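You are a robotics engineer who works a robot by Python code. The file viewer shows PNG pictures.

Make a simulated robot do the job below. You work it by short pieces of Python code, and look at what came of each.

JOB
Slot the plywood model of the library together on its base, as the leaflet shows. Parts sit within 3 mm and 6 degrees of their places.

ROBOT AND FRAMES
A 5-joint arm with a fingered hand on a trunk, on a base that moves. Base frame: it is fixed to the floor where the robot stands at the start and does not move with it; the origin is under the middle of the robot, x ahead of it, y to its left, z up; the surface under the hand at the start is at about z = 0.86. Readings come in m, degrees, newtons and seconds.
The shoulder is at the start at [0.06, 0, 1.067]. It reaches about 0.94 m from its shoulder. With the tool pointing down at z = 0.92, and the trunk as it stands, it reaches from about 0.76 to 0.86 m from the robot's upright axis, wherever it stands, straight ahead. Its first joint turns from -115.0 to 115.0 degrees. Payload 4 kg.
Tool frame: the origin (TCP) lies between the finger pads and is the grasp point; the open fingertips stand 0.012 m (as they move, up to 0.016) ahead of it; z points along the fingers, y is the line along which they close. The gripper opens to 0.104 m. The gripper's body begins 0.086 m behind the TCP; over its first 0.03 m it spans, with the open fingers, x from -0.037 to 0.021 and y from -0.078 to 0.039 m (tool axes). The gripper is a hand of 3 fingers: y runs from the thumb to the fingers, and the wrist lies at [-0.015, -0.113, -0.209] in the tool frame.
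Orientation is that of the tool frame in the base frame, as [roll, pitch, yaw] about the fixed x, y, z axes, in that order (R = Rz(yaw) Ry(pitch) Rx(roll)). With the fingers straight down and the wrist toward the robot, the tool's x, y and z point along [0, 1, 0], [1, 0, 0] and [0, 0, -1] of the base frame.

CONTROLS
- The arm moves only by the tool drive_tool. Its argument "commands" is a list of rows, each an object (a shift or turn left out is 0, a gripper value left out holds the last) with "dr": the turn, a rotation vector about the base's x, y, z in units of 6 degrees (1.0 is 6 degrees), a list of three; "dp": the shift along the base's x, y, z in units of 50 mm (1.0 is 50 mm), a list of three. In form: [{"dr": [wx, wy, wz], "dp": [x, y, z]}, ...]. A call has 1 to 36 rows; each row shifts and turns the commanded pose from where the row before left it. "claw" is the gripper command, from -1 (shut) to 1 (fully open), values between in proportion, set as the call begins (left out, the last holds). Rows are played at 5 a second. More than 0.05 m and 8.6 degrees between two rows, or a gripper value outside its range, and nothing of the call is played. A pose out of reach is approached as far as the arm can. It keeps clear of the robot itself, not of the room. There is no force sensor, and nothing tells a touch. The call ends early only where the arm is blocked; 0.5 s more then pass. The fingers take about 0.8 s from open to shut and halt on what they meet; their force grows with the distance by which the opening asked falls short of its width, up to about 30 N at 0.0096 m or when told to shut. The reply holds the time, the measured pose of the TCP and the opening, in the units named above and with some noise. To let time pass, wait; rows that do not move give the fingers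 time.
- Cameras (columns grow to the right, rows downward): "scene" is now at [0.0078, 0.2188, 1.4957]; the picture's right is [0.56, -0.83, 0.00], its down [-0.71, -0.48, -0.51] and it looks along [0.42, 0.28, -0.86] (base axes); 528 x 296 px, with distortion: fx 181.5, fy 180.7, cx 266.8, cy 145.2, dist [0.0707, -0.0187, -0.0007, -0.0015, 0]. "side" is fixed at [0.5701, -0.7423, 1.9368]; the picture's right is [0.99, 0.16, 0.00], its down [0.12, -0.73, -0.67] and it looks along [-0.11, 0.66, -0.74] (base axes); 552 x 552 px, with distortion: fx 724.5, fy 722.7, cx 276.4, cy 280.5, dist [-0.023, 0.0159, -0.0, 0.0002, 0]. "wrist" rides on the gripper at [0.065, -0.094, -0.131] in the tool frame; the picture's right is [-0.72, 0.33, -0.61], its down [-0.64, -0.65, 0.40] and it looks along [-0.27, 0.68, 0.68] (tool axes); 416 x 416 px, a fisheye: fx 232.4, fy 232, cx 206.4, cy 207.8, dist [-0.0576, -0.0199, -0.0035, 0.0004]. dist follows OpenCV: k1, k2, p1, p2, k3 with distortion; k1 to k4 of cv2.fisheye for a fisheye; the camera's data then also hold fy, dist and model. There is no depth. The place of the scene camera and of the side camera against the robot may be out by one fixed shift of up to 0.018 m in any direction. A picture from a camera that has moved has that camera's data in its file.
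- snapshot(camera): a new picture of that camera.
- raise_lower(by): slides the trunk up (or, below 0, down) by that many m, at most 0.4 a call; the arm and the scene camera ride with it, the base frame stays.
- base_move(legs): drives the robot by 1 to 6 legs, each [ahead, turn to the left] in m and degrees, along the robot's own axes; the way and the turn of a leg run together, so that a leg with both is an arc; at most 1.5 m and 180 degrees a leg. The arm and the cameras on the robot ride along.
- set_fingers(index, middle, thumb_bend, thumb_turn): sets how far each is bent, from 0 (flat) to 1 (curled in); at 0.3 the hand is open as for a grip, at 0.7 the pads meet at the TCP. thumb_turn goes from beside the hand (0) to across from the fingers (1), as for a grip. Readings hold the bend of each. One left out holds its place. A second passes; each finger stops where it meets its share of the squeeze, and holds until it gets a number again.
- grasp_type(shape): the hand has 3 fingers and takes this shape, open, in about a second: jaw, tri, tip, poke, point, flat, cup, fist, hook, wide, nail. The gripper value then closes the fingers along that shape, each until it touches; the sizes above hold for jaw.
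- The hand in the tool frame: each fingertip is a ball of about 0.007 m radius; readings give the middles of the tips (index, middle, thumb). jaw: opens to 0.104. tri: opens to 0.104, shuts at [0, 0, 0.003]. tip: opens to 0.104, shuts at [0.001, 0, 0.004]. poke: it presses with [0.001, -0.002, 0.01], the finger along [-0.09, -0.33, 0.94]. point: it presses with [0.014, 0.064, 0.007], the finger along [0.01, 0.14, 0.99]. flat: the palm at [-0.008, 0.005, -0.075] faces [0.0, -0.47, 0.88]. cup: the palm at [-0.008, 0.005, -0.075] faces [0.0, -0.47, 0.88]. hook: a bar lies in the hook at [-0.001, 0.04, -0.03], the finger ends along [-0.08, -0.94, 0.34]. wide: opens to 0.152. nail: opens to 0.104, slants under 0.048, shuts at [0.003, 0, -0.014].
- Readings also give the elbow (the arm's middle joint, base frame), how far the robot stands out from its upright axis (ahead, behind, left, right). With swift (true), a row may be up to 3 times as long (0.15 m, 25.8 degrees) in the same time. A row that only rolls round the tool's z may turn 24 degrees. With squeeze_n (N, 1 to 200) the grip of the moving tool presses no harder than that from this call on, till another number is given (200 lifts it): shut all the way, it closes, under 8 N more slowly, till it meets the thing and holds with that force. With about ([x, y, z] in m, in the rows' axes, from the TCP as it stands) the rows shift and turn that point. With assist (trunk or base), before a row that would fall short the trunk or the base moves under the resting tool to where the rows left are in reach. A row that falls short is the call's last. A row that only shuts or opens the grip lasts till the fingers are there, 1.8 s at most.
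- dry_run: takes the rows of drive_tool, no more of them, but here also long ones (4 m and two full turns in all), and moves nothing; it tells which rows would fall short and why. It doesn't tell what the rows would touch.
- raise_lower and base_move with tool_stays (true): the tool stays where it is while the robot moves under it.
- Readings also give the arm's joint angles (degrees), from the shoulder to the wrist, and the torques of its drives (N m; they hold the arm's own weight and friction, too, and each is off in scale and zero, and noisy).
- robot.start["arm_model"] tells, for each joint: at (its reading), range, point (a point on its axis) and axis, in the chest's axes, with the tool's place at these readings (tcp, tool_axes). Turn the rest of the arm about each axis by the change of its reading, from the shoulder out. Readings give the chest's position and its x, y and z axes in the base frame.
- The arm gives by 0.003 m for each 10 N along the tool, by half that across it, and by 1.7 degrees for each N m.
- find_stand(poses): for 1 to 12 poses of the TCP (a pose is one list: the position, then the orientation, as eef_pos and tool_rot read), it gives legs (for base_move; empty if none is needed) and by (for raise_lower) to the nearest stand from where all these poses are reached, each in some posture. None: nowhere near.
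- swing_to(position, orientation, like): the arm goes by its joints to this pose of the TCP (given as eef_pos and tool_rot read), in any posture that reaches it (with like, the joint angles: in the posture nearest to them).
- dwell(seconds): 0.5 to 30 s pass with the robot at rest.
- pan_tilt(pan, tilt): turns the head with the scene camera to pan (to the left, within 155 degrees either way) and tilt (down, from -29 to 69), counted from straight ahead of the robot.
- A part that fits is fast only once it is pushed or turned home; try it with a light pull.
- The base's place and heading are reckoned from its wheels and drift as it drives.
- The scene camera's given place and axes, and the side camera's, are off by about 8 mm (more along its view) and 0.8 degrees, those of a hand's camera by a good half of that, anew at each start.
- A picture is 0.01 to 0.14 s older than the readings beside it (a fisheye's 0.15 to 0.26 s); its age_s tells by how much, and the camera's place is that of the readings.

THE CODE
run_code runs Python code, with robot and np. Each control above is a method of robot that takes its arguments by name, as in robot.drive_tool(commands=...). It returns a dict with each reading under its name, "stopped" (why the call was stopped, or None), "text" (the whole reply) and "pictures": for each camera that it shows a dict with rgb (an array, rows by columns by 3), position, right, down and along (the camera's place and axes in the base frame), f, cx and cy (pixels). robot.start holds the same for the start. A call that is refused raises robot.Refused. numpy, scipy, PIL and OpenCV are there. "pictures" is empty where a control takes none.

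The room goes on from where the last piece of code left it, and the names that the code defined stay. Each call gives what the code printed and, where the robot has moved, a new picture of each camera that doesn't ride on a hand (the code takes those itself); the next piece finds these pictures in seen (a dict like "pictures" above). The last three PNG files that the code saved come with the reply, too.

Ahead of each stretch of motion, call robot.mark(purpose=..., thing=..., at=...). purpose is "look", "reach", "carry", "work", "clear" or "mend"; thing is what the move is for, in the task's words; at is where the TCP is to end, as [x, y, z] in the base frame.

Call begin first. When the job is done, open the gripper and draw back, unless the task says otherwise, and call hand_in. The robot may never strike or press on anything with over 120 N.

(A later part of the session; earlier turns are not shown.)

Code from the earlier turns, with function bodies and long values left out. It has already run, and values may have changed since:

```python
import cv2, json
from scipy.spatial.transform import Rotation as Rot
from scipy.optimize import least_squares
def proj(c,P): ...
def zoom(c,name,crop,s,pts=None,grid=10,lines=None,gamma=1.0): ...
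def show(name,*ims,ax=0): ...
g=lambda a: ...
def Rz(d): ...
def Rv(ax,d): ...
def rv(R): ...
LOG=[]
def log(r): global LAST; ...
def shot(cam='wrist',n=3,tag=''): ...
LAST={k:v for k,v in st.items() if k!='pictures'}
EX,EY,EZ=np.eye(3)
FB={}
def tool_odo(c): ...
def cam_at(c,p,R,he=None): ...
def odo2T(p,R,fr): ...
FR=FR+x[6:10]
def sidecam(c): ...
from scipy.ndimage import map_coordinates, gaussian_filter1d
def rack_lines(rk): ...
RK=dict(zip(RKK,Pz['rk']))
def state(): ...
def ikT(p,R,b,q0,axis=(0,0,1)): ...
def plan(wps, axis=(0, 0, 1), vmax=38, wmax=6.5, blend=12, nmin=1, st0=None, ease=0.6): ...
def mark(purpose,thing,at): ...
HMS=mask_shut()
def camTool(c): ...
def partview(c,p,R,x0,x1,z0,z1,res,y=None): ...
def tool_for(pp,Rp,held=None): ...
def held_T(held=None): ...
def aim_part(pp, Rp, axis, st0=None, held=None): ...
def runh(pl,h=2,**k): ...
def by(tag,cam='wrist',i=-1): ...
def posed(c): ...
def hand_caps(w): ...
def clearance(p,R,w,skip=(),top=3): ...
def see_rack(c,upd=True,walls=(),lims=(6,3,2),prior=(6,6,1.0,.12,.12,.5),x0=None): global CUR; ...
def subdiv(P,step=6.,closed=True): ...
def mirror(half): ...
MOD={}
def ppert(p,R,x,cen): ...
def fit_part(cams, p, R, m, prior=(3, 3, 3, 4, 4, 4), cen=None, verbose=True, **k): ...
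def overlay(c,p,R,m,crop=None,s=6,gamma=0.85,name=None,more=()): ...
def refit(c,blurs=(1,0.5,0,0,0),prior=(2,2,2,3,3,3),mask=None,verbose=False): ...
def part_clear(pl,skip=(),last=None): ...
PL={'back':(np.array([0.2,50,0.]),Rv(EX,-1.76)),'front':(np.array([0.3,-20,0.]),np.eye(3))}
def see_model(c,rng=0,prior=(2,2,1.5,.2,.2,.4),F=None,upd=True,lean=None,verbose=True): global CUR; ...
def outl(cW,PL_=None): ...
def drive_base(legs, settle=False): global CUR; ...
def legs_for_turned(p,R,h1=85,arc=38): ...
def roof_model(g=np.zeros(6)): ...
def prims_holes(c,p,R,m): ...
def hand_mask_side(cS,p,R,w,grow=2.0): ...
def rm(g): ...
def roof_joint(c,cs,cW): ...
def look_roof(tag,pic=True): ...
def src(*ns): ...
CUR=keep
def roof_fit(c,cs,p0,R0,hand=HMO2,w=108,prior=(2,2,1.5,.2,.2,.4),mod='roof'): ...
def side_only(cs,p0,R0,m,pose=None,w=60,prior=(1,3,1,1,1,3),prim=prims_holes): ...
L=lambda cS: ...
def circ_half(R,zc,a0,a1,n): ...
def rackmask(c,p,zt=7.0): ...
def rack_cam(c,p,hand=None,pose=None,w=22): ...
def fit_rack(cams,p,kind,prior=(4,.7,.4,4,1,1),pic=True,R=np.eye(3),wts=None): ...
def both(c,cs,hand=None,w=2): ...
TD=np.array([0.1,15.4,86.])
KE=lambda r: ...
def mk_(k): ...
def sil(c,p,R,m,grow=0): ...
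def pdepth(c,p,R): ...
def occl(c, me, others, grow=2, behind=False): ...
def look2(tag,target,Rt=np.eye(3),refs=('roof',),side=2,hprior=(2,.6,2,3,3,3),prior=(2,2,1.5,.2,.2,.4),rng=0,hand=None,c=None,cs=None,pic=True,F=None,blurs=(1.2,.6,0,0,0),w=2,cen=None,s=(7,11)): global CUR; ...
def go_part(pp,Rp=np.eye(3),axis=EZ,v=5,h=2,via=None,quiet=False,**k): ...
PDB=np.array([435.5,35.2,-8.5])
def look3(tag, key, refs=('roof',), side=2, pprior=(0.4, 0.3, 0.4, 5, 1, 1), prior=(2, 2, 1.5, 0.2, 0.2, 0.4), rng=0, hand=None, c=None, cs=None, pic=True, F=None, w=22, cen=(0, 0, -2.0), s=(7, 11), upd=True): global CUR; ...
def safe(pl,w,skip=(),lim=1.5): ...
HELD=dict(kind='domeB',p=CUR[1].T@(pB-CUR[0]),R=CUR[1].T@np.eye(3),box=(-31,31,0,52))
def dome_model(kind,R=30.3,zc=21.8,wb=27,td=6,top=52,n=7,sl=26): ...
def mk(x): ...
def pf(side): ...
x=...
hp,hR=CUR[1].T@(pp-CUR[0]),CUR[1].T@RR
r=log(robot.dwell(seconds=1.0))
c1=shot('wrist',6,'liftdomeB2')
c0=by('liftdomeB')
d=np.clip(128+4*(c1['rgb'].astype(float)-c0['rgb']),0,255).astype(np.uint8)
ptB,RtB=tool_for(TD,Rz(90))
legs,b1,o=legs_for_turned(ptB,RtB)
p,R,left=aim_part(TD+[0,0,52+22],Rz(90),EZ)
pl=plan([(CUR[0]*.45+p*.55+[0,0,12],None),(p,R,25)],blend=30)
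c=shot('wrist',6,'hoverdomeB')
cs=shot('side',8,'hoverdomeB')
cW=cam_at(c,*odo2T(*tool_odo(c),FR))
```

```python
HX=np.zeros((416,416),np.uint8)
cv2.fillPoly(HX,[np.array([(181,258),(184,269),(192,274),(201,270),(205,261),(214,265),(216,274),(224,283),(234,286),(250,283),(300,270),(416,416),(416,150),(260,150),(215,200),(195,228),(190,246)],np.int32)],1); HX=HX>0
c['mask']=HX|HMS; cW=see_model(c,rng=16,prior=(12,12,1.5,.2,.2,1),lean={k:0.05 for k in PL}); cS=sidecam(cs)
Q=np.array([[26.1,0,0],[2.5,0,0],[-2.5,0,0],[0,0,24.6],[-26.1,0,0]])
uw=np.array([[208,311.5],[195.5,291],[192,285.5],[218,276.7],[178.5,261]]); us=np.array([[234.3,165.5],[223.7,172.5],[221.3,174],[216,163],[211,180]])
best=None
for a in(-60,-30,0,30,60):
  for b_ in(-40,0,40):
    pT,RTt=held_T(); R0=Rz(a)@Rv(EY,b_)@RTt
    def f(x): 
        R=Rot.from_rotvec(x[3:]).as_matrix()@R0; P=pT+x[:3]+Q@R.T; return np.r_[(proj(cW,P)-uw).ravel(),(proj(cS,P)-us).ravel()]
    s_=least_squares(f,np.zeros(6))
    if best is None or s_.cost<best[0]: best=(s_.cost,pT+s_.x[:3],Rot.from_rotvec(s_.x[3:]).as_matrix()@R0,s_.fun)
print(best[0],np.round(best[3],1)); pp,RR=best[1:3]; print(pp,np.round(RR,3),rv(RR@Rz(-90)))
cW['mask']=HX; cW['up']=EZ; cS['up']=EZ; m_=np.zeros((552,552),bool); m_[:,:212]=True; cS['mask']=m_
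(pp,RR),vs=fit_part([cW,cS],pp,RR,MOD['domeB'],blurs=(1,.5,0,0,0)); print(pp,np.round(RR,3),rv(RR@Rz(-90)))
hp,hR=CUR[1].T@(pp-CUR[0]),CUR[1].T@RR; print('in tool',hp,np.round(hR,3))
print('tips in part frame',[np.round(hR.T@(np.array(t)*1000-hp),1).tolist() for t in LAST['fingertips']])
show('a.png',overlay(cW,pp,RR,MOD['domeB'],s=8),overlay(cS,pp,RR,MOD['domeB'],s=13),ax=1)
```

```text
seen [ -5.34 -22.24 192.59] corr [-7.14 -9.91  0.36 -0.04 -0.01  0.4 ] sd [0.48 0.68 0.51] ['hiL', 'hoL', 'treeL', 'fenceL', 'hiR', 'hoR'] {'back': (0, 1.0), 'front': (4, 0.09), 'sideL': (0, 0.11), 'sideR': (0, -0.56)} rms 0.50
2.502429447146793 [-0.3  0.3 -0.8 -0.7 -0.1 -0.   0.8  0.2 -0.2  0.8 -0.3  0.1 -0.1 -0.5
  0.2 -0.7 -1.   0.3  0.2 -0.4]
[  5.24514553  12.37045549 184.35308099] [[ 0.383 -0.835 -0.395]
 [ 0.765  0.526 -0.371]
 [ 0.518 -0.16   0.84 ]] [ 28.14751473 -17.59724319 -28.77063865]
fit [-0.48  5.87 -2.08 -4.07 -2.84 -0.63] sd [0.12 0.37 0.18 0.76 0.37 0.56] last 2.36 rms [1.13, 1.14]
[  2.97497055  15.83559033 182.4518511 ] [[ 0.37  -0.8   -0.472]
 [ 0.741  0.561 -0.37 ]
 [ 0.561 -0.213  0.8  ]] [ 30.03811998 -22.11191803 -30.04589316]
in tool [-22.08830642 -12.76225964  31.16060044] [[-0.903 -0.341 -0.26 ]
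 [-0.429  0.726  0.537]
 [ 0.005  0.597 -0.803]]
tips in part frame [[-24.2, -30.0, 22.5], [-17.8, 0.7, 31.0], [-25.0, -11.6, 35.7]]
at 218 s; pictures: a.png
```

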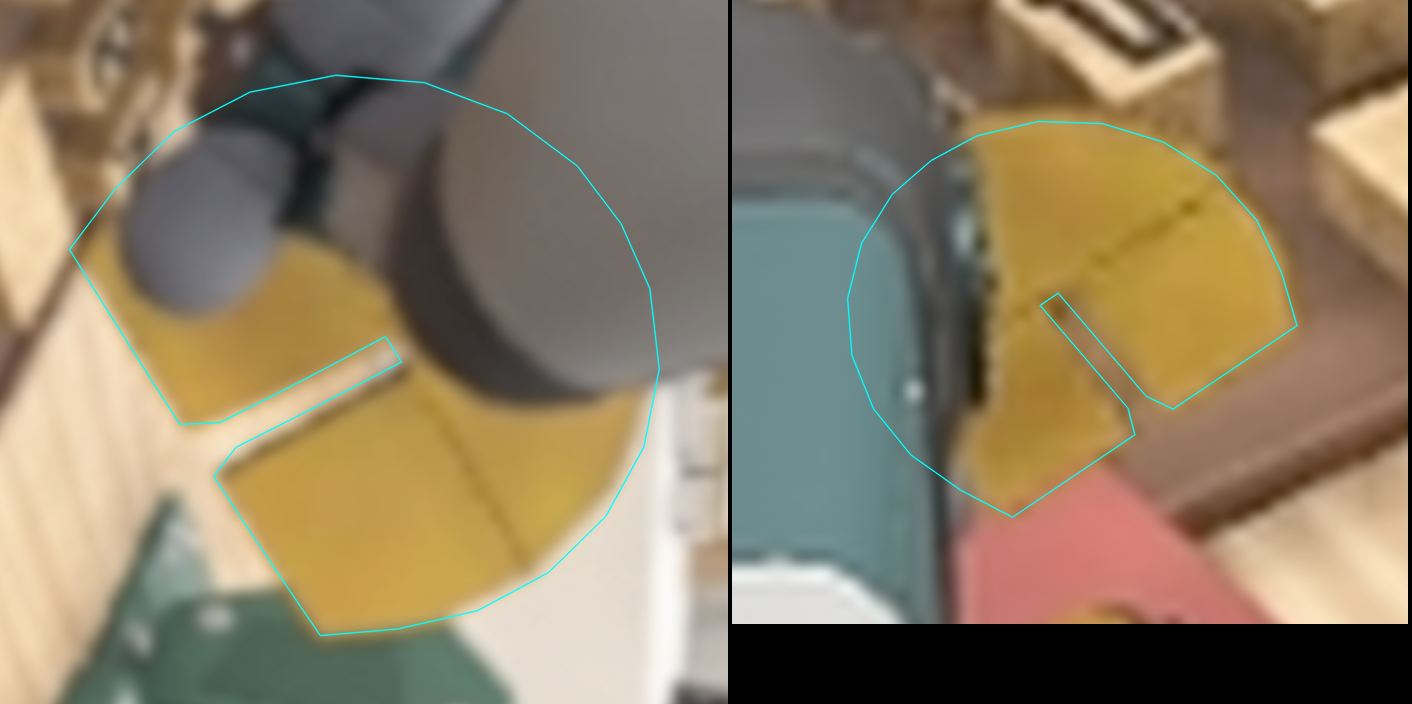

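```python
pp,RR=best[1:3]
MOD['domeB']=dict(poly=mirror([(2.0,24.6),(2.0,0)]+MOD['domeB']['poly'][3:12]),t=2.8); print(np.round(MOD['domeB']['poly'],1).tolist())
HX=np.zeros((416,416),np.uint8)
cv2.fillPoly(HX,[np.array([(181,258),(184,269),(192,274),(201,270),(205,263),(214,267),(216,274),(224,283),(234,286),(250,283),(300,270),(416,416),(416,150),(260,150),(215,200),(170,228),(178,246)],np.int32)],1); HX=HX>0
cW['mask']=HX
(pp,RR),vs=fit_part([cW,cS],pp,RR,MOD['domeB'],blurs=(.5,0,0,0),prior=(1,1,1,2,2,2)); print(pp,rv(RR@Rz(-90)))
hp,hR=CUR[1].T@(pp-CUR[0]),CUR[1].T@RR; HELD.update(p=hp,R=hR)
print('tips in part frame',[np.round(hR.T@(np.array(t)*1000-hp),1).tolist() for t in LAST['fingertips']])
show('a.png',overlay(cW,pp,RR,MOD['domeB'],s=8),overlay(cS,pp,RR,MOD['domeB'],s=13),ax=1)
AX=np.array([0,0.6018,0.7987])
def azel(R): a=R@AX; return np.degrees(np.arctan2(a[1],a[0])),np.degrees(np.arcsin(-a[2]))
print('now',azel(CUR[1]),state())
for nm,p_,Rp in(('place',TD,Rz(90)),('rack',PDB,np.eye(3))):
    p,R=tool_for(p_,Rp); print(nm,np.round(p,1),azel(R),'wrist',np.round(p+R@[-15.1,-113.5,-209.3]),'camera',np.round(p+R@[65,-94,-131]),clearance(p,R,0,top=4))
```

```text
[[2.0, 24.6], [2.0, 0.0], [26.1, 0.0], [29.4, 8.0], [31.6, 16.8], [31.3, 25.9], [28.4, 34.5], [23.2, 41.9], [16.1, 47.6], [7.7, 51.0], [0.0, 51.8], [-7.7, 51.0], [-16.1, 47.6], [-23.2, 41.9], [-28.4, 34.5], [-31.3, 25.9], [-31.6, 16.8], [-29.4, 8.0], [-26.1, 0.0], [-2.0, 0.0], [-2.0, 24.6]]
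fit [-0.32  2.97 -1.02 -1.8  -1.31  2.02] sd [0.11 0.28 0.14 0.7  0.26 0.39] last 0.58 rms [1.11, 1.04]
[  3.93530897  14.10252387 183.31472728] [ 28.63011586 -20.12883478 -27.0923433 ]
tips in part frame [[-25.6, -26.1, 22.1], [-18.0, 4.7, 29.6], [-25.8, -7.1, 34.6]]
now (np.float64(146.78068305840577), np.float64(36.23823918907603)) (array([-61.69404088,  33.41585341,  79.11479862,  13.71313479,
       -52.72029679]), array([ 589.82034555, -497.76355802,   85.09196062,  197.26666458]))
place [ 12.8 -11.  111.1] (np.float64(-167.42307709911503), np.float64(21.149624353840572)) wrist [213.  38. 232.] camera [179. -39. 155.] [(7.2, 'domeA', 1), (7.9, 'roof', 0), (14.0, 'ftab1', 0), (17.8, 'front', 0)]
rack [409.1  22.5  16.6] (np.float64(102.576922900885), np.float64(21.149624353840572)) wrist [ 458. -177.  137.] camera [ 381. -143.   61.] [(-7.9, 'treeA2__', 1), (-5.6, 'treeA2_', 1), (-4.0, 'rack', 0), (-1.6, 'col3', 10)]
at 218 s; pictures: a.png
```

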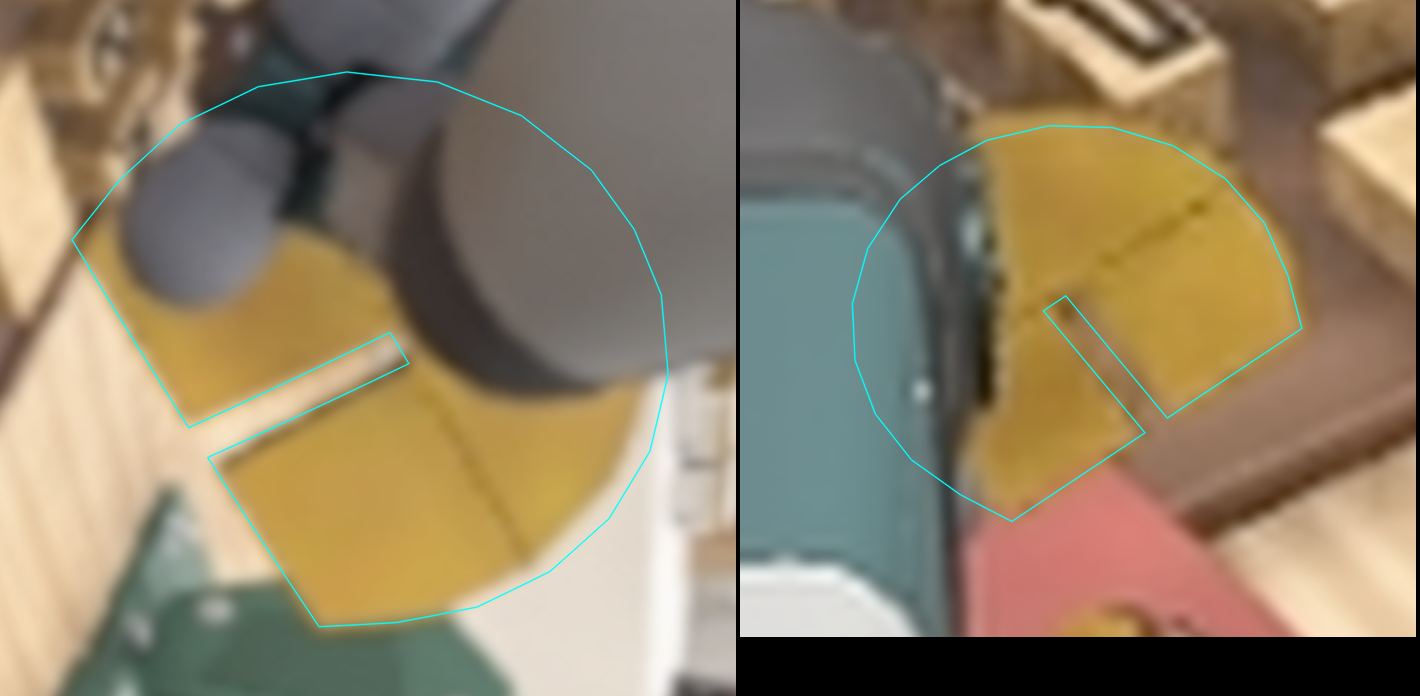

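```python
def contour_pts(c,pp,RR,m,col,mask,step=2.0,lim=3.5):
    # measures the rim of the seen face across the model's outline, by colour
    Q=subdiv(m['poly'],step); D=np.roll(Q,-1,0)-np.roll(Q,1,0); N=np.c_[D[:,1],-D[:,0]]; N/=np.linalg.norm(N,axis=1)[:,None]+1e-9
    sy=np.sign((np.asarray(c['position'])-pp)@RR[:,1])*m['t']/2
    P=lambda Q:pp+np.c_[Q[:,0],np.full(len(Q),sy),Q[:,1]]@RR.T
    uv=proj(c,P(Q)); n=proj(c,P(Q+0.3*N))-uv; t=proj(c,P(np.roll(Q,-1,0)))-proj(c,P(np.roll(Q,1,0))); t/=np.linalg.norm(t,axis=1)[:,None]+1e-9; n=n-(n*t).sum(1)[:,None]*t; n/=np.linalg.norm(n,axis=1)[:,None]+1e-9
    S=col(c['rgb'].astype(float)); s=np.arange(-lim,lim+.01,.1); out=[]
    for i in range(len(Q)):
        X=uv[i]+s[:,None]*n[i]; xi=np.round(X).astype(int)
        if (xi<0).any() or (xi>=S.shape[0]).any() or mask[xi[:,1],xi[:,0]].any(): continue
        f=map_coordinates(S,[X[:,1],X[:,0]],order=1); a,b=f[:6].mean(),f[-6:].mean()
        if a-b<0.45*a or a<=0: continue
        k=np.where(f>(a+b)/2)[0].max(); out.append((Q[i],uv[i]+s[k]*n[i],n[i]))
    return sy,out
yel=lambda I:np.clip((I[...,0]+I[...,1])/2-I[...,2],0,None)
pp,RR=best[1:3]; m=dict(poly=[p for p in MOD['domeB']['poly']],t=2.8); sc=1.0
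for it in range(4):
    mm=dict(poly=np.array(m['poly'])*sc,t=2.8); ob=[(cc,)+contour_pts(cc,pp,RR,mm,yel,cc['mask'],lim=2.5) for cc in(cW,cS)]
    def f(x):
        p1,R1=ppert(pp,RR,x,np.array([0,0,20.])); r=[]
        for cc,sy,o in ob:
            Q=np.array([a for a,_,_ in o]); k=abs(Q[:,0])>3; Q=Q*(1+x[6]/100); r.append((((proj(cc,p1+np.c_[Q[:,0],np.full(len(Q),sy),Q[:,1]]@R1.T)-[b for _,b,_ in o])*[n for _,_,n in o]).sum(1)/0.3)[k])
        Q=np.array([[0,0,24.6*sc*(1+x[6]/100)],[0,0,0]]); Q[:,1]=-1.4; P=p1+Q@R1.T
        return np.concatenate(r+[(proj(cW,P)-[[218,276.7],[193.7,288.3]]).ravel()/.4,(proj(cS,P)-[[216,163],[222.5,173.3]]).ravel()/.6])
    s_=least_squares(f,np.zeros(7),loss='soft_l1'); pp,RR=ppert(pp,RR,s_.x,np.array([0,0,20.])); sc*=1+s_.x[6]/100
    print([len(o[2]) for o in ob],np.round(pp,1),np.round(rv(RR@Rz(-90)),1),round(sc,3),round(s_.fun.std(),2))
mm=dict(poly=np.array(m['poly'])*sc,t=2.8)
hp,hR=CUR[1].T@(pp-CUR[0]),CUR[1].T@RR; HELD.update(p=hp,R=hR)
tips=np.mean([LOG[-1]['fingertips'],LOG[-2]['fingertips']]+[robot.snapshot(camera='wrist').get('fingertips',LAST['fingertips']) for i in range(6)],0)*1000; print(tips)
print('tips in part frame',[np.round(hR.T@(t-hp),1).tolist() for t in tips],hR[:,1]@AX)
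show('a.png',overlay(cW,pp,RR,mm,s=8),overlay(cS,pp,RR,mm,s=13),ax=1)
```

```text
[47, 35] [  4.3  13.8 183.8] [ 27.1 -21.2 -28. ] 0.995 0.66
[53, 46] [  4.2  14.3 183.8] [ 26.4 -25.4 -28.9] 0.981 0.64
[55, 46] [  3.8  15.1 183.4] [ 26.7 -27.3 -30.7] 0.972 0.71
[51, 45] [  3.8  15.4 183.4] [ 26.7 -28.5 -31.6] 0.966 0.77
[[  4.2    -12.2125  -5.025 ]
 [-13.7625  12.2375   6.7875]
 [ -5.1875   8.75    -4.675 ]]
tips in part frame [[-25.5, -31.2, 17.6], [-19.6, -1.6, 29.8], [-26.2, -14.3, 33.2]] 0.9488059598962093
at 218 s; pictures: a.png
```

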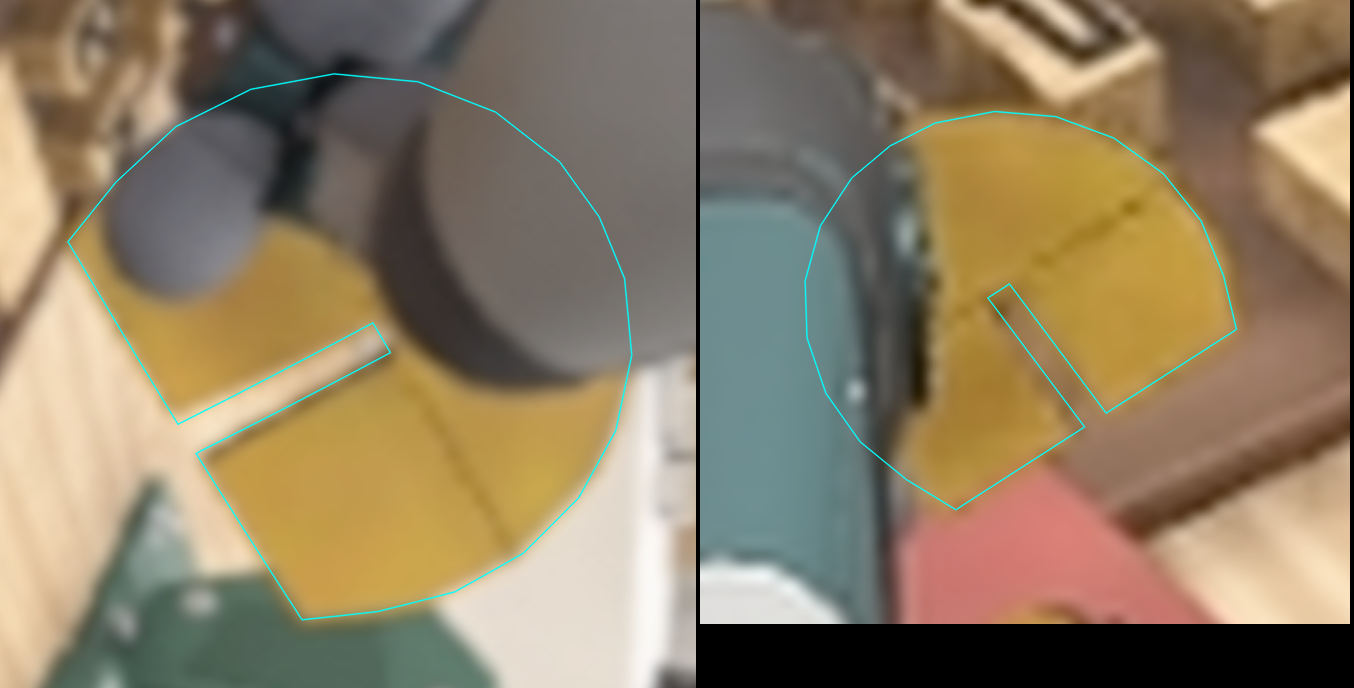

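```python
pp0,RR0=best[1:3]
ims=[g(partview(cW,pp0,RR0,-38,38,-6,58,0.09)),g(partview(cS,pp0,RR0,-38,38,-6,58,0.09))]
show('a.png',*ims,ax=1)
co=posed(by('overside2')); 
show('b.png',g(partview(co,np.array([436,35.2,-8.5]),np.eye(3),-38,38,-6,58,0.09)),g(partview(cW,*PL['domeA'],-38,38,-6,58,0.09)),ax=1)
```

```text
at 218 s; pictures: a.png, b.png
```

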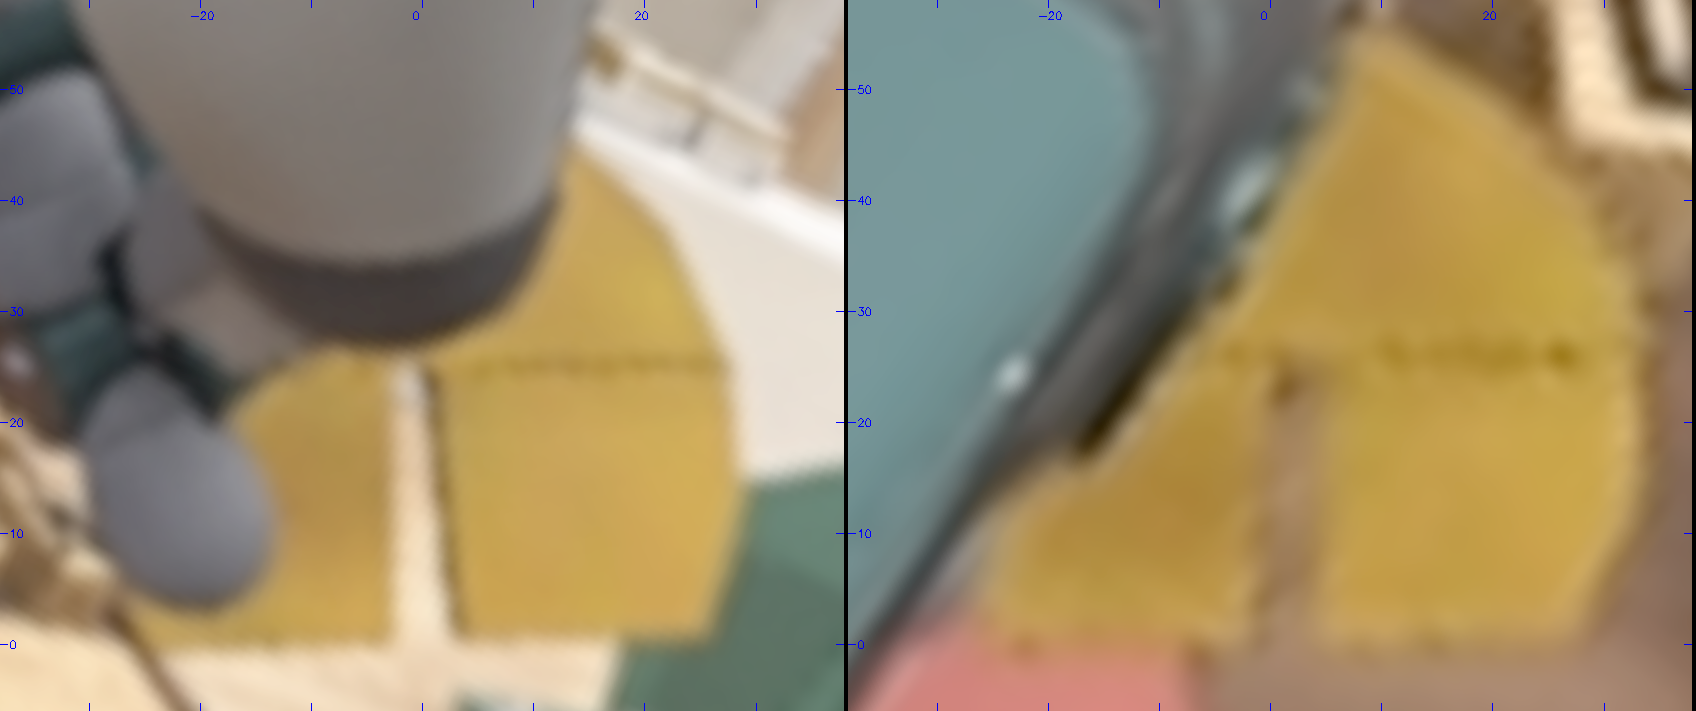

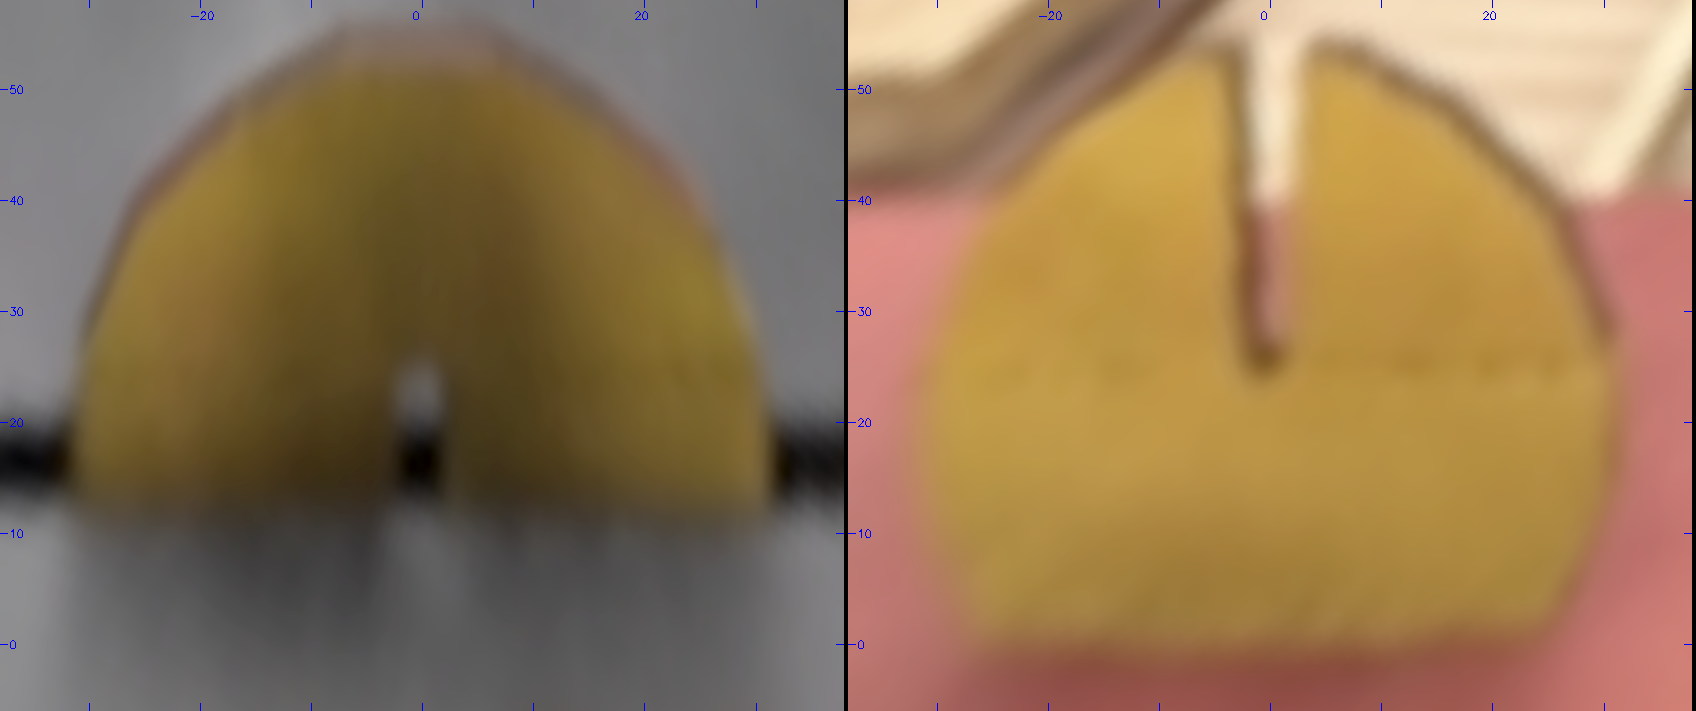

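```python
DP=[(25.5,0),(30.7,14),(29.8,26),(25,38.5),(16,47.5),(6,52)]
MOD['domeB']=dict(poly=mirror([(1.65,25.5),(2.8,0)]+DP),t=2.8); MOD['domeA']=dict(poly=mirror([(14,-5.8),(15,-4.8),(15,0)]+DP+[(2.8,52),(1.65,25.5)]),t=2.8)
def cfit(cams,pp,RR,m,col=yel,extra=None,its=4,lim=2.5,cen=(0,0,20.),offs=0.7):
    cen=np.array(cen)
    for it in range(its):
        ob=[(cc,)+contour_pts(cc,pp,RR,m,col,cc['mask'],lim=lim) for cc in cams]
        def f(x):
            p1,R1=ppert(pp,RR,x,cen); r=[x[6:9]/offs,(x[9:]-.1)/.2]
            for i,(cc,sy,o) in enumerate(ob):
                Q=np.array([a for a,_,_ in o]); r.append((((proj(cc,p1+(x[6:9] if i else 0)+np.c_[Q[:,0],np.full(len(Q),sy),Q[:,1]]@R1.T)-[b for _,b,_ in o])*[n for _,_,n in o]).sum(1)+x[9+i])/0.3)
            if extra: r.append(extra(p1,R1))
            return np.concatenate(r)
        s_=least_squares(f,np.zeros(9+len(cams)),loss='soft_l1'); pp,RR=ppert(pp,RR,s_.x,cen)
    sd=np.sqrt(np.diag(np.linalg.inv(s_.jac.T@s_.jac)))
    print([len(o[2]) for o in ob],np.round(pp,1),'sd',np.round(sd[:6],1),'offs',np.round(s_.x[6:],1),'rms %.2f'%s_.fun.std()); return pp,RR
mid=(tips[1]+tips[2])/2
pp,RR=cfit([cW,cS],*best[1:3],MOD['domeB'],extra=lambda p,R:np.array([(CUR[0]+CUR[1]@mid-p)@R[:,1]/1.0]),lim=2.2)
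print(rv(RR@Rz(-90))); hp,hR=CUR[1].T@(pp-CUR[0]),CUR[1].T@RR; HELD.update(p=hp,R=hR)
print('tips in part frame',[np.round(hR.T@(t-hp),1).tolist() for t in tips],hR[:,1]@AX)
show('a.png',overlay(cW,pp,RR,MOD['domeB'],s=8),overlay(cS,pp,RR,MOD['domeB'],s=13),ax=1)
```

```text
[51, 43] [  4.9  14.4 183.6] sd [0.3 1.  0.3 1.2 0.4 0.9] offs [ 0.1  0.5  0.1 -0.4 -0.1] rms 0.80
[ 26.55827932 -26.81853843 -29.71183633]
tips in part frame [[-26.1, -28.4, 18.7], [-19.5, 1.5, 29.8], [-26.5, -10.9, 33.6]] 0.946426949717422
at 218 s; pictures: a.png
```

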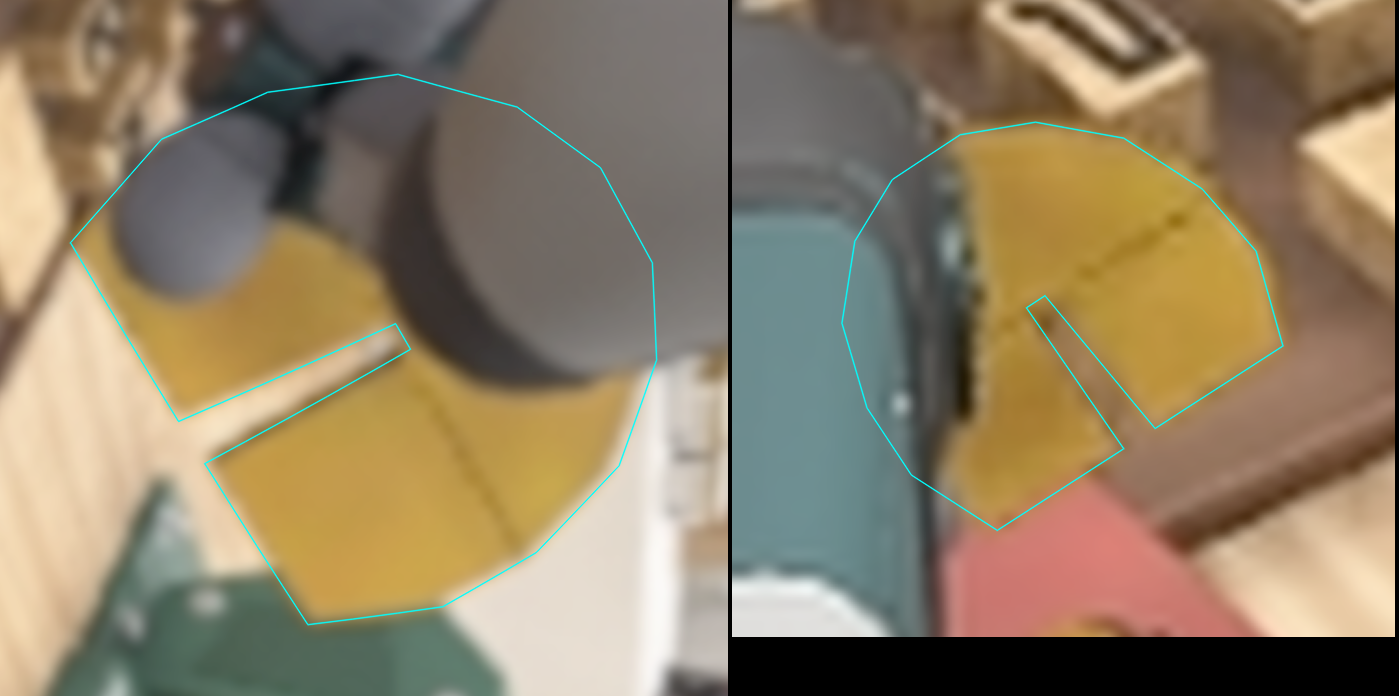

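```python
hand_caps0=hand_caps
def caps_x(w):
    C=hand_caps0(10); D=[]
    th=[(-5,10,-3),(-2,-8,-12),(0,-24,-44),(0,-36,-80)]
    for a,b,r in zip(th[:-1],th[1:],(7.8,9,13)): D.append((a,b,r))
    f=[(4,-13,-3.5),(6,2,-8),(8,25,-32),(10,33,-72)]
    for a,b,r in zip(f[:-1],f[1:],(7.8,8.5,9.5)): D.append((a,b,r))
    return D+C[6:]
hand_caps=caps_x
q,b=state(); res=[]
for gv in(35.2,80.3):
  for phi in(-10,-5,0,5,10,15):
    for u in range(200,600,10):
        Rp=Rv(EY,phi+1e-9); zc=-8.5+3+25.5*abs(np.sin(np.radians(phi)))
        p,R=tool_for([u,gv,zc],Rp); cl=clearance(p,R,0,skip=('rack',),top=1)[0]; cr=[x for x in clearance(p,R,0,top=40) if x[1]=='rack'][0]
        a=R@AX; n=np.array([-a[1],a[0],0])/np.hypot(a[0],a[1]); w_=p+R@[-15.1,-113.5,-209.3]; sh=np.array([b[0]+60*np.cos(np.radians(b[2])),b[1]+60*np.sin(np.radians(b[2])),0])
        res.append((gv,phi,u,cl,cr,np.round(azel(R)),round((w_-sh)@n),np.round(p+R@[65,-94,-131])))
for r in res:
    if r[3][0]>7 and r[1] in(0,10): print(r)
```

```text
(35.2, 0, 200, (17.8, 'table', 3), (-1.6, 'rack', 3), array([103.,  14.]), 310, array([ 147., -151.,   40.]))
(35.2, 0, 210, (10.3, 'treeA1__', 1), (-1.6, 'rack', 3), array([103.,  14.]), 300, array([ 157., -151.,   40.]))
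(35.2, 0, 520, (12.7, 'fence2', 2), (-1.6, 'rack', 3), array([103.,  14.]), -3, array([ 467., -151.,   40.]))
(35.2, 0, 530, (9.0, 'fence2', 2), (-1.6, 'rack', 3), array([103.,  14.]), -12, array([ 477., -151.,   40.]))
(35.2, 10, 200, (16.9, 'treeA1__', 1), (7.0, 'rack', 3), array([105.,  12.]), 277, array([ 155., -151.,   53.]))
(35.2, 10, 210, (8.9, 'treeA1_', 2), (7.0, 'rack', 3), array([105.,  12.]), 268, array([ 165., -151.,   53.]))
(35.2, 10, 490, (7.1, 'treeA2', 5), (7.0, 'rack', 3), array([105.,  12.]), -3, array([ 445., -151.,   53.]))
(35.2, 10, 500, (13.5, 'treeA2', 5), (7.0, 'rack', 3), array([105.,  12.]), -13, array([ 455., -151.,   53.]))
(35.2, 10, 510, (16.4, 'col3', 11), (7.0, 'rack', 3), array([105.,  12.]), -22, array([ 465., -151.,   53.]))
(35.2, 10, 520, (11.7, 'treeB2_', 2), (7.0, 'rack', 3), array([105.,  12.]), -32, array([ 475., -151.,   53.]))
(80.3, 0, 200, (7.5, 'treeA1', 10), (-1.6, 'rack', 3), array([103.,  14.]), 300, array([ 147., -105.,   40.]))
(80.3, 10, 580, (7.3, 'treeB2', 2), (7.0, 'rack', 3), array([105.,  12.]), -101, array([ 535., -105.,   53.]))
(80.3, 10, 590, (15.1, 'treeB2_', 2), (7.0, 'rack', 3), array([105.,  12.]), -111, array([ 545., -105.,   53.]))
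at 218 s; pictures: none, as the robot has not moved
```

```python
PS=np.array([508,35.2,-8.5]); Rs=Rv(EY,4)
p,R,left=aim_part(PS+[0,0,60],Rs,EZ); print(p,left,azel(R))
q,b=state(); sh=np.array([b[0]+60*np.cos(np.radians(b[2])),b[1]+60*np.sin(np.radians(b[2])),0])
pl=plan([(np.array([p[0]-60,p[1]-5,170]),R),(p+[0,0,60],R),(p,R,18)],blend=40,vmax=30,wmax=4); safe(pl,0); print(part_clear(pl),np.round(pl['q'],1))
print(np.round(pl['qs'][::3]))
print(robot.dry_run(commands=pl['rows'])['text'])
```

```text
[482.39308215  19.97608653  76.73628906] -0.35915167096979006 (np.float64(103.15312544004301), np.float64(13.263226496089247))
Traceback (most recent call last):
  File "code133", line 4, in <module>
    pl=plan([(np.array([p[0]-60,p[1]-5,170]),R),(p+[0,0,60],R),(p,R,18)],blend=40,vmax=30,wmax=4); safe(pl,0); print(part_clear(pl),np.round(pl['q'],1))
  File "code21", line 47, in plan
    assert e<0.05 and (qq>=QLO).all() and (qq<=QHI).all(),('ik',pos(x),qq,e)
           ^^^^^^^^^^^^^^^^^^^^^^^^^^^^^^^^^^^^^^^^^^^^^^
AssertionError: ('ik', array([444.8264969 ,  16.84357037, 157.29481083]), array([-22.53400392,   1.65975828, 148.00283187, -46.39513668,
       -15.03176632]), np.float64(2.877880318173813e-13))
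at 218 s; pictures: none, as the robot has not moved
```

```python
for dz in(-58,-30,0,20,40,60):
    for dv in(0,15,30): print(dz,dv,np.round(ikT(p+[-0.23*dv,dv,dz],R,b,[-20,5,140,-45,-15])[0],1),clearance(p+[-0.23*dv,dv,dz],R,0,top=2))
print(robot.start['arm_model'])
```

```text
-58 0 [-18.1  32.3 147.6 -76.6 -15. ] [(-0.8, 'rack', 3), (9.2, 'treeA2', 5)]
-58 15 [-18.1  32.7 145.  -74.4 -15. ] [(-0.8, 'rack', 3), (0.9, 'col3', 11)]
-58 30 [-18.1  33.3 142.3 -72.3 -15. ] [(-14.1, 'col3', 11), (-0.8, 'rack', 3)]
-30 0 [-18.1  25.6 149.  -71.3 -15. ] [(16.8, 'col3', 11), (21.5, 'treeA2', 5)]
-30 15 [-18.1  26.4 146.3 -69.4 -15. ] [(2.3, 'col3', 11), (21.7, 'col2', 11)]
-30 30 [-18.1  27.3 143.6 -67.6 -15. ] [(-10.2, 'col3', 11), (13.3, 'col2', 11)]
0 0 [-18.1  18.4 149.9 -65.1 -15. ] [(30.1, 'treeA2', 4), (32.2, 'col3', 11)]
0 15 [-18.1  19.6 147.2 -63.5 -15. ] [(23.2, 'col3', 11), (34.1, 'treeA2', 2)]
0 30 [-18.1  20.8 144.4 -62.  -15. ] [(18.3, 'col3', 11), (29.8, 'col2', 11)]
20 0 [-18.1  13.7 150.2 -60.6 -15. ] [(36.4, 'treeA2', 3), (46.7, 'treeA2_', 3)]
20 15 [-18.1  15.2 147.4 -59.4 -15. ] [(41.1, 'treeA2', 3), (41.5, 'col3', 11)]
20 30 [-18.1  16.7 144.7 -58.1 -15. ] [(38.1, 'col3', 11), (45.1, 'treeA2', 2)]
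40 0 [-18.1   9.2 150.2 -56.1 -15. ] [(47.4, 'treeA2', 3), (63.2, 'treeB2', 3)]
40 15 [-18.1  10.9 147.4 -55.1 -15. ] [(51.3, 'treeA2', 3), (60.6, 'col3', 11)]
40 30 [-18.1  12.6 144.7 -54.  -15. ] [(58.1, 'col3', 11), (58.6, 'treeA2', 3)]
60 0 [-18.1   4.8 149.9 -51.4 -15. ] [(62.5, 'treeA2', 3), (77.6, 'treeB2', 3)]
60 15 [-18.1   6.8 147.2 -50.7 -15. ] [(65.6, 'treeA2', 3), (80.0, 'col3', 11)]
60 30 [-18.1   8.7 144.4 -49.9 -15. ] [(71.6, 'treeA2', 3), (78.0, 'col3', 11)]
{'at': [-0.6, 6.82, 0.0, 117.78, 0.0, 18.41, 0.49], 'range': [[-112.0, 112.0], [-18.0, 155.0], [0.0, 0.0], [2.0, 147.0], [0.0, 0.0], [-115.0, 115.0], [-172.0, 172.0]], 'point': [[0.06, -0.0001, -0.0999], [0.06, -0.0001, 0.0001], [0.0721, 0.0, 0.1012], [0.1374, 0.0007, 0.3326], [0.252, 0.0019, 0.2989], [0.4505, 0.004, 0.162], [0.4926, 0.0044, 0.1061]], 'axis': [[0.0, 0.0001, -1.0], [-0.0104, 0.9999, 0.0001], [0.0, 0.0, 0.0], [-0.0104, 0.9999, 0.0001], [0.0, 0.0, 0.0], [-0.0104, 0.9999, 0.0001], [0.6017, 0.0063, -0.7987]], 'slides': [False, False, False, False, False, False, False], 'tcp': [0.5639, 0.0206, -0.0472], 'tool_axes': [[-0.0036, 1.0, 0.0052], [1.0, 0.0036, -0.0001], [-0.0001, 0.0052, -1.0]]}
at 218 s; pictures: none, as the robot has not moved
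```

```python
def trunk(by):
    global CUR
    z0=LAST['chest position'][2]; r=log(robot.raise_lower(by=by)); dz=(r['chest position'][2]-z0)*1000; CUR[0]=CUR[0]+[0,0,dz]; print('trunk',round(dz,1)); return r
st=(q,b+[0,0,0,110])
pl=plan([(p+[-70,-5,110],R),(p+[0,0,60],R),(p,R,18)],blend=40,vmax=30,wmax=4,st0=st); safe(pl,0); print(part_clear(pl),np.round(pl['q'],1),np.round(ikT(p-[0,0,58],R,st[1],pl['q'])[0]))
mark('mend','dome half with the slot from the bottom',p-[0,0,55])
trunk(0.11)
pl=plan([(p+[-70,-5,110],R),(p+[0,0,60],R),(p,R,18)],blend=40,vmax=30,wmax=4); safe(pl,0); runh(pl,2); print(LAST['fingertips'])
c=shot('wrist',6,'mendB'); cs=shot('side',8,'mendB')
cW=cam_at(c,*odo2T(*tool_odo(c),FR))
zoom(c,'a.png',(0,60,330,416),2.8,grid=0,lines=outl(cW,{'domeB':held_T()})+[proj(cW,np.linspace(A,B,40)) for A,B,_,_ in rack_lines(RK).values()]);
```

```text
Traceback (most recent call last):
  File "code135", line 5, in <module>
    pl=plan([(p+[-70,-5,110],R),(p+[0,0,60],R),(p,R,18)],blend=40,vmax=30,wmax=4,st0=st); safe(pl,0); print(part_clear(pl),np.round(pl['q'],1),np.round(ikT(p-[0,0,58],R,st[1],pl['q'])[0]))
  File "code21", line 47, in plan
    assert e<0.05 and (qq>=QLO).all() and (qq<=QHI).all(),('ik',pos(x),qq,e)
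           ^^^^^^^^^^^^^^^^^^^^^^^^^^^^^^^^^^^^^^^^^^^^^^
AssertionError: ('ik', array([429.16531993,  16.13605113, 173.81497973]), array([-24.32796593,  22.29140767, 147.48363319, -66.50742279,
       -15.03169304]), np.float64(1.5494437252367018e-09))
at 218 s; pictures: none, as the robot has not moved
```

```python
wps=[(p+[-110,30,90],R),(p+[-6,22,45],R),(p,R,18)]
pl=plan(wps,blend=40,vmax=30,wmax=4,st0=st); safe(pl,0); print(part_clear(pl),np.round(pl['q'],1),np.round(ikT(p-[0,0,58],R,st[1],pl['q'])[0]),np.max(pl['qs'],0))
mark('mend','dome half with the slot from the bottom',p-[0,0,55])
trunk(0.11)
pl=plan(wps,blend=40,vmax=30,wmax=4); safe(pl,0); runh(pl,2); print(LAST['fingertips'])
c=shot('wrist',6,'mendB'); cs=shot('side',8,'mendB')
cW=cam_at(c,*odo2T(*tool_odo(c),FR))
zoom(c,'a.png',(0,60,330,416),2.8,grid=0,lines=outl(cW,{'domeB':held_T()})+[proj(cW,np.linspace(A,B,40)) for A,B,_,_ in rack_lines(RK).values()]);
```

```text
clear [(30.1, 'treeA2', 4), (32.7, 'treeA2', 3)] left -0.00 rows 32
[(43.0, 'treeB2'), (45.8, 'treeB2')] [-18.1  44.3 143.7 -84.8 -15. ] [-18.  57. 138. -91. -15.] [-18.06414124  44.30566888 143.77175404  11.66555606 -15.03149518]
trunk 108.8
clear [(30.1, 'treeA2', 4), (32.7, 'treeA2', 3)] left 0.04 rows 32
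aim [482.4  20.   76.7] left 0.04 rows 34
t 226.5 eef [481.7  19.6  77.8] [140.4, 14.6, 150.8] open 0.0004 q [-18.1, 43.8, 144.2, -84.9, -15.1] tq [-0.23, -18.45, -0.94, -0.86, 0.1] base [0.3756, -0.4897, 39.4] chestz 1.1755
[[0.0042, -0.0121, -0.0049], [-0.0121, 0.0115, 0.006], [-0.0059, 0.0075, -0.0028]]
at 227 s; pictures: scene, side, a.png
```

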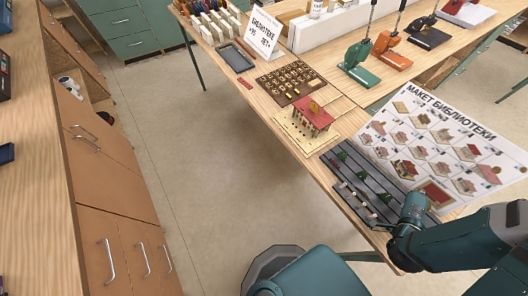

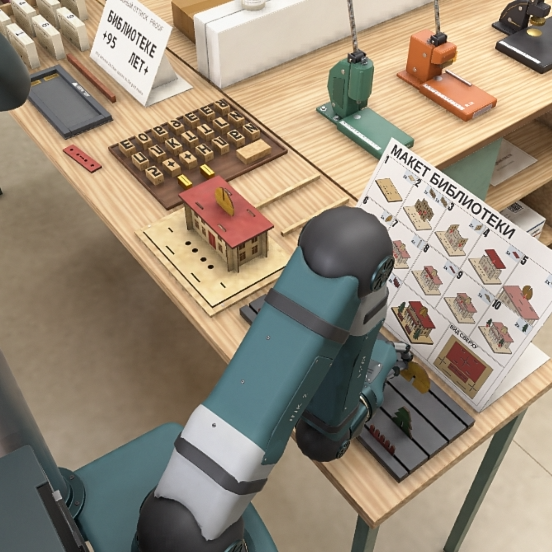

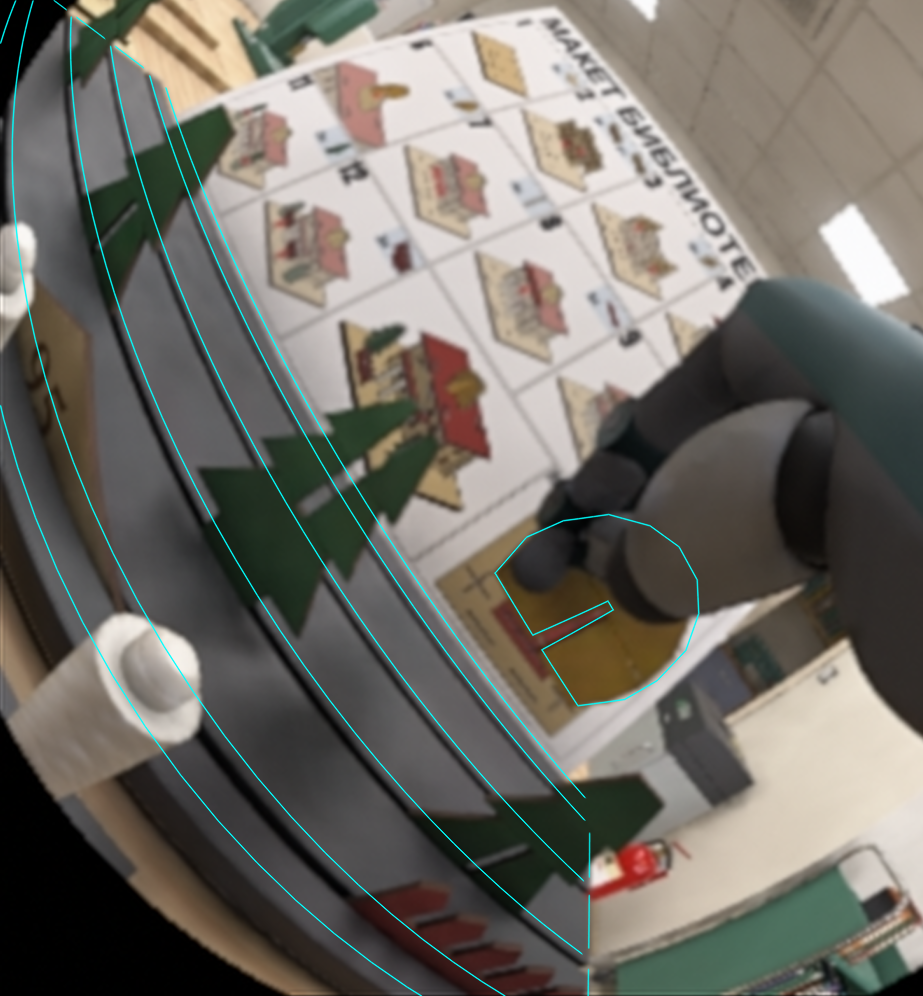

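```python
c['mask']=HX|sil(camTool(c),HELD['p'],HELD['R'],MOD['domeB'],4)
cW=see_rack(c,lims=(7,4,2,2),prior=(4,5,2,.2,.2,.5)); cS=sidecam(cs)
pT,RTt=held_T(); print(pT,rv(RTt))
L=outl(cW,{'domeB':held_T()})+[proj(cW,np.linspace(A,B,40)) for A,B,_,_ in rack_lines(RK).values()]
tops=[[u,-110,z] for u in(324,368,411,455) for z in (2.5,64)]
show('a.png',zoom(c,None,(0,60,330,416),2.6,grid=0,lines=L,pts=proj(cW,tops),gamma=.7),zoom(cs,None,(380,335,450,410),12,grid=10,gamma=.7,lines=outl(cS,{'domeB':held_T()})),ax=1)
```

```text
seen [480.6  24.2  78.2] turn [40.75 -8.11 21.11] corr [-1.93  5.78  0.26 -0.47 -0.02  0.16] sd [0.9 0.3 0.3] [('g0', 27), ('g1', 82), ('g2', 71), ('g3', 72), ('F', 56), ('B', 5), ('R1', 5), ('L2', 3)] []
[506.16769775  39.44247565  52.88099673] [-0.19323231  4.06405612 -0.18703548]
at 227 s; pictures: a.png
```

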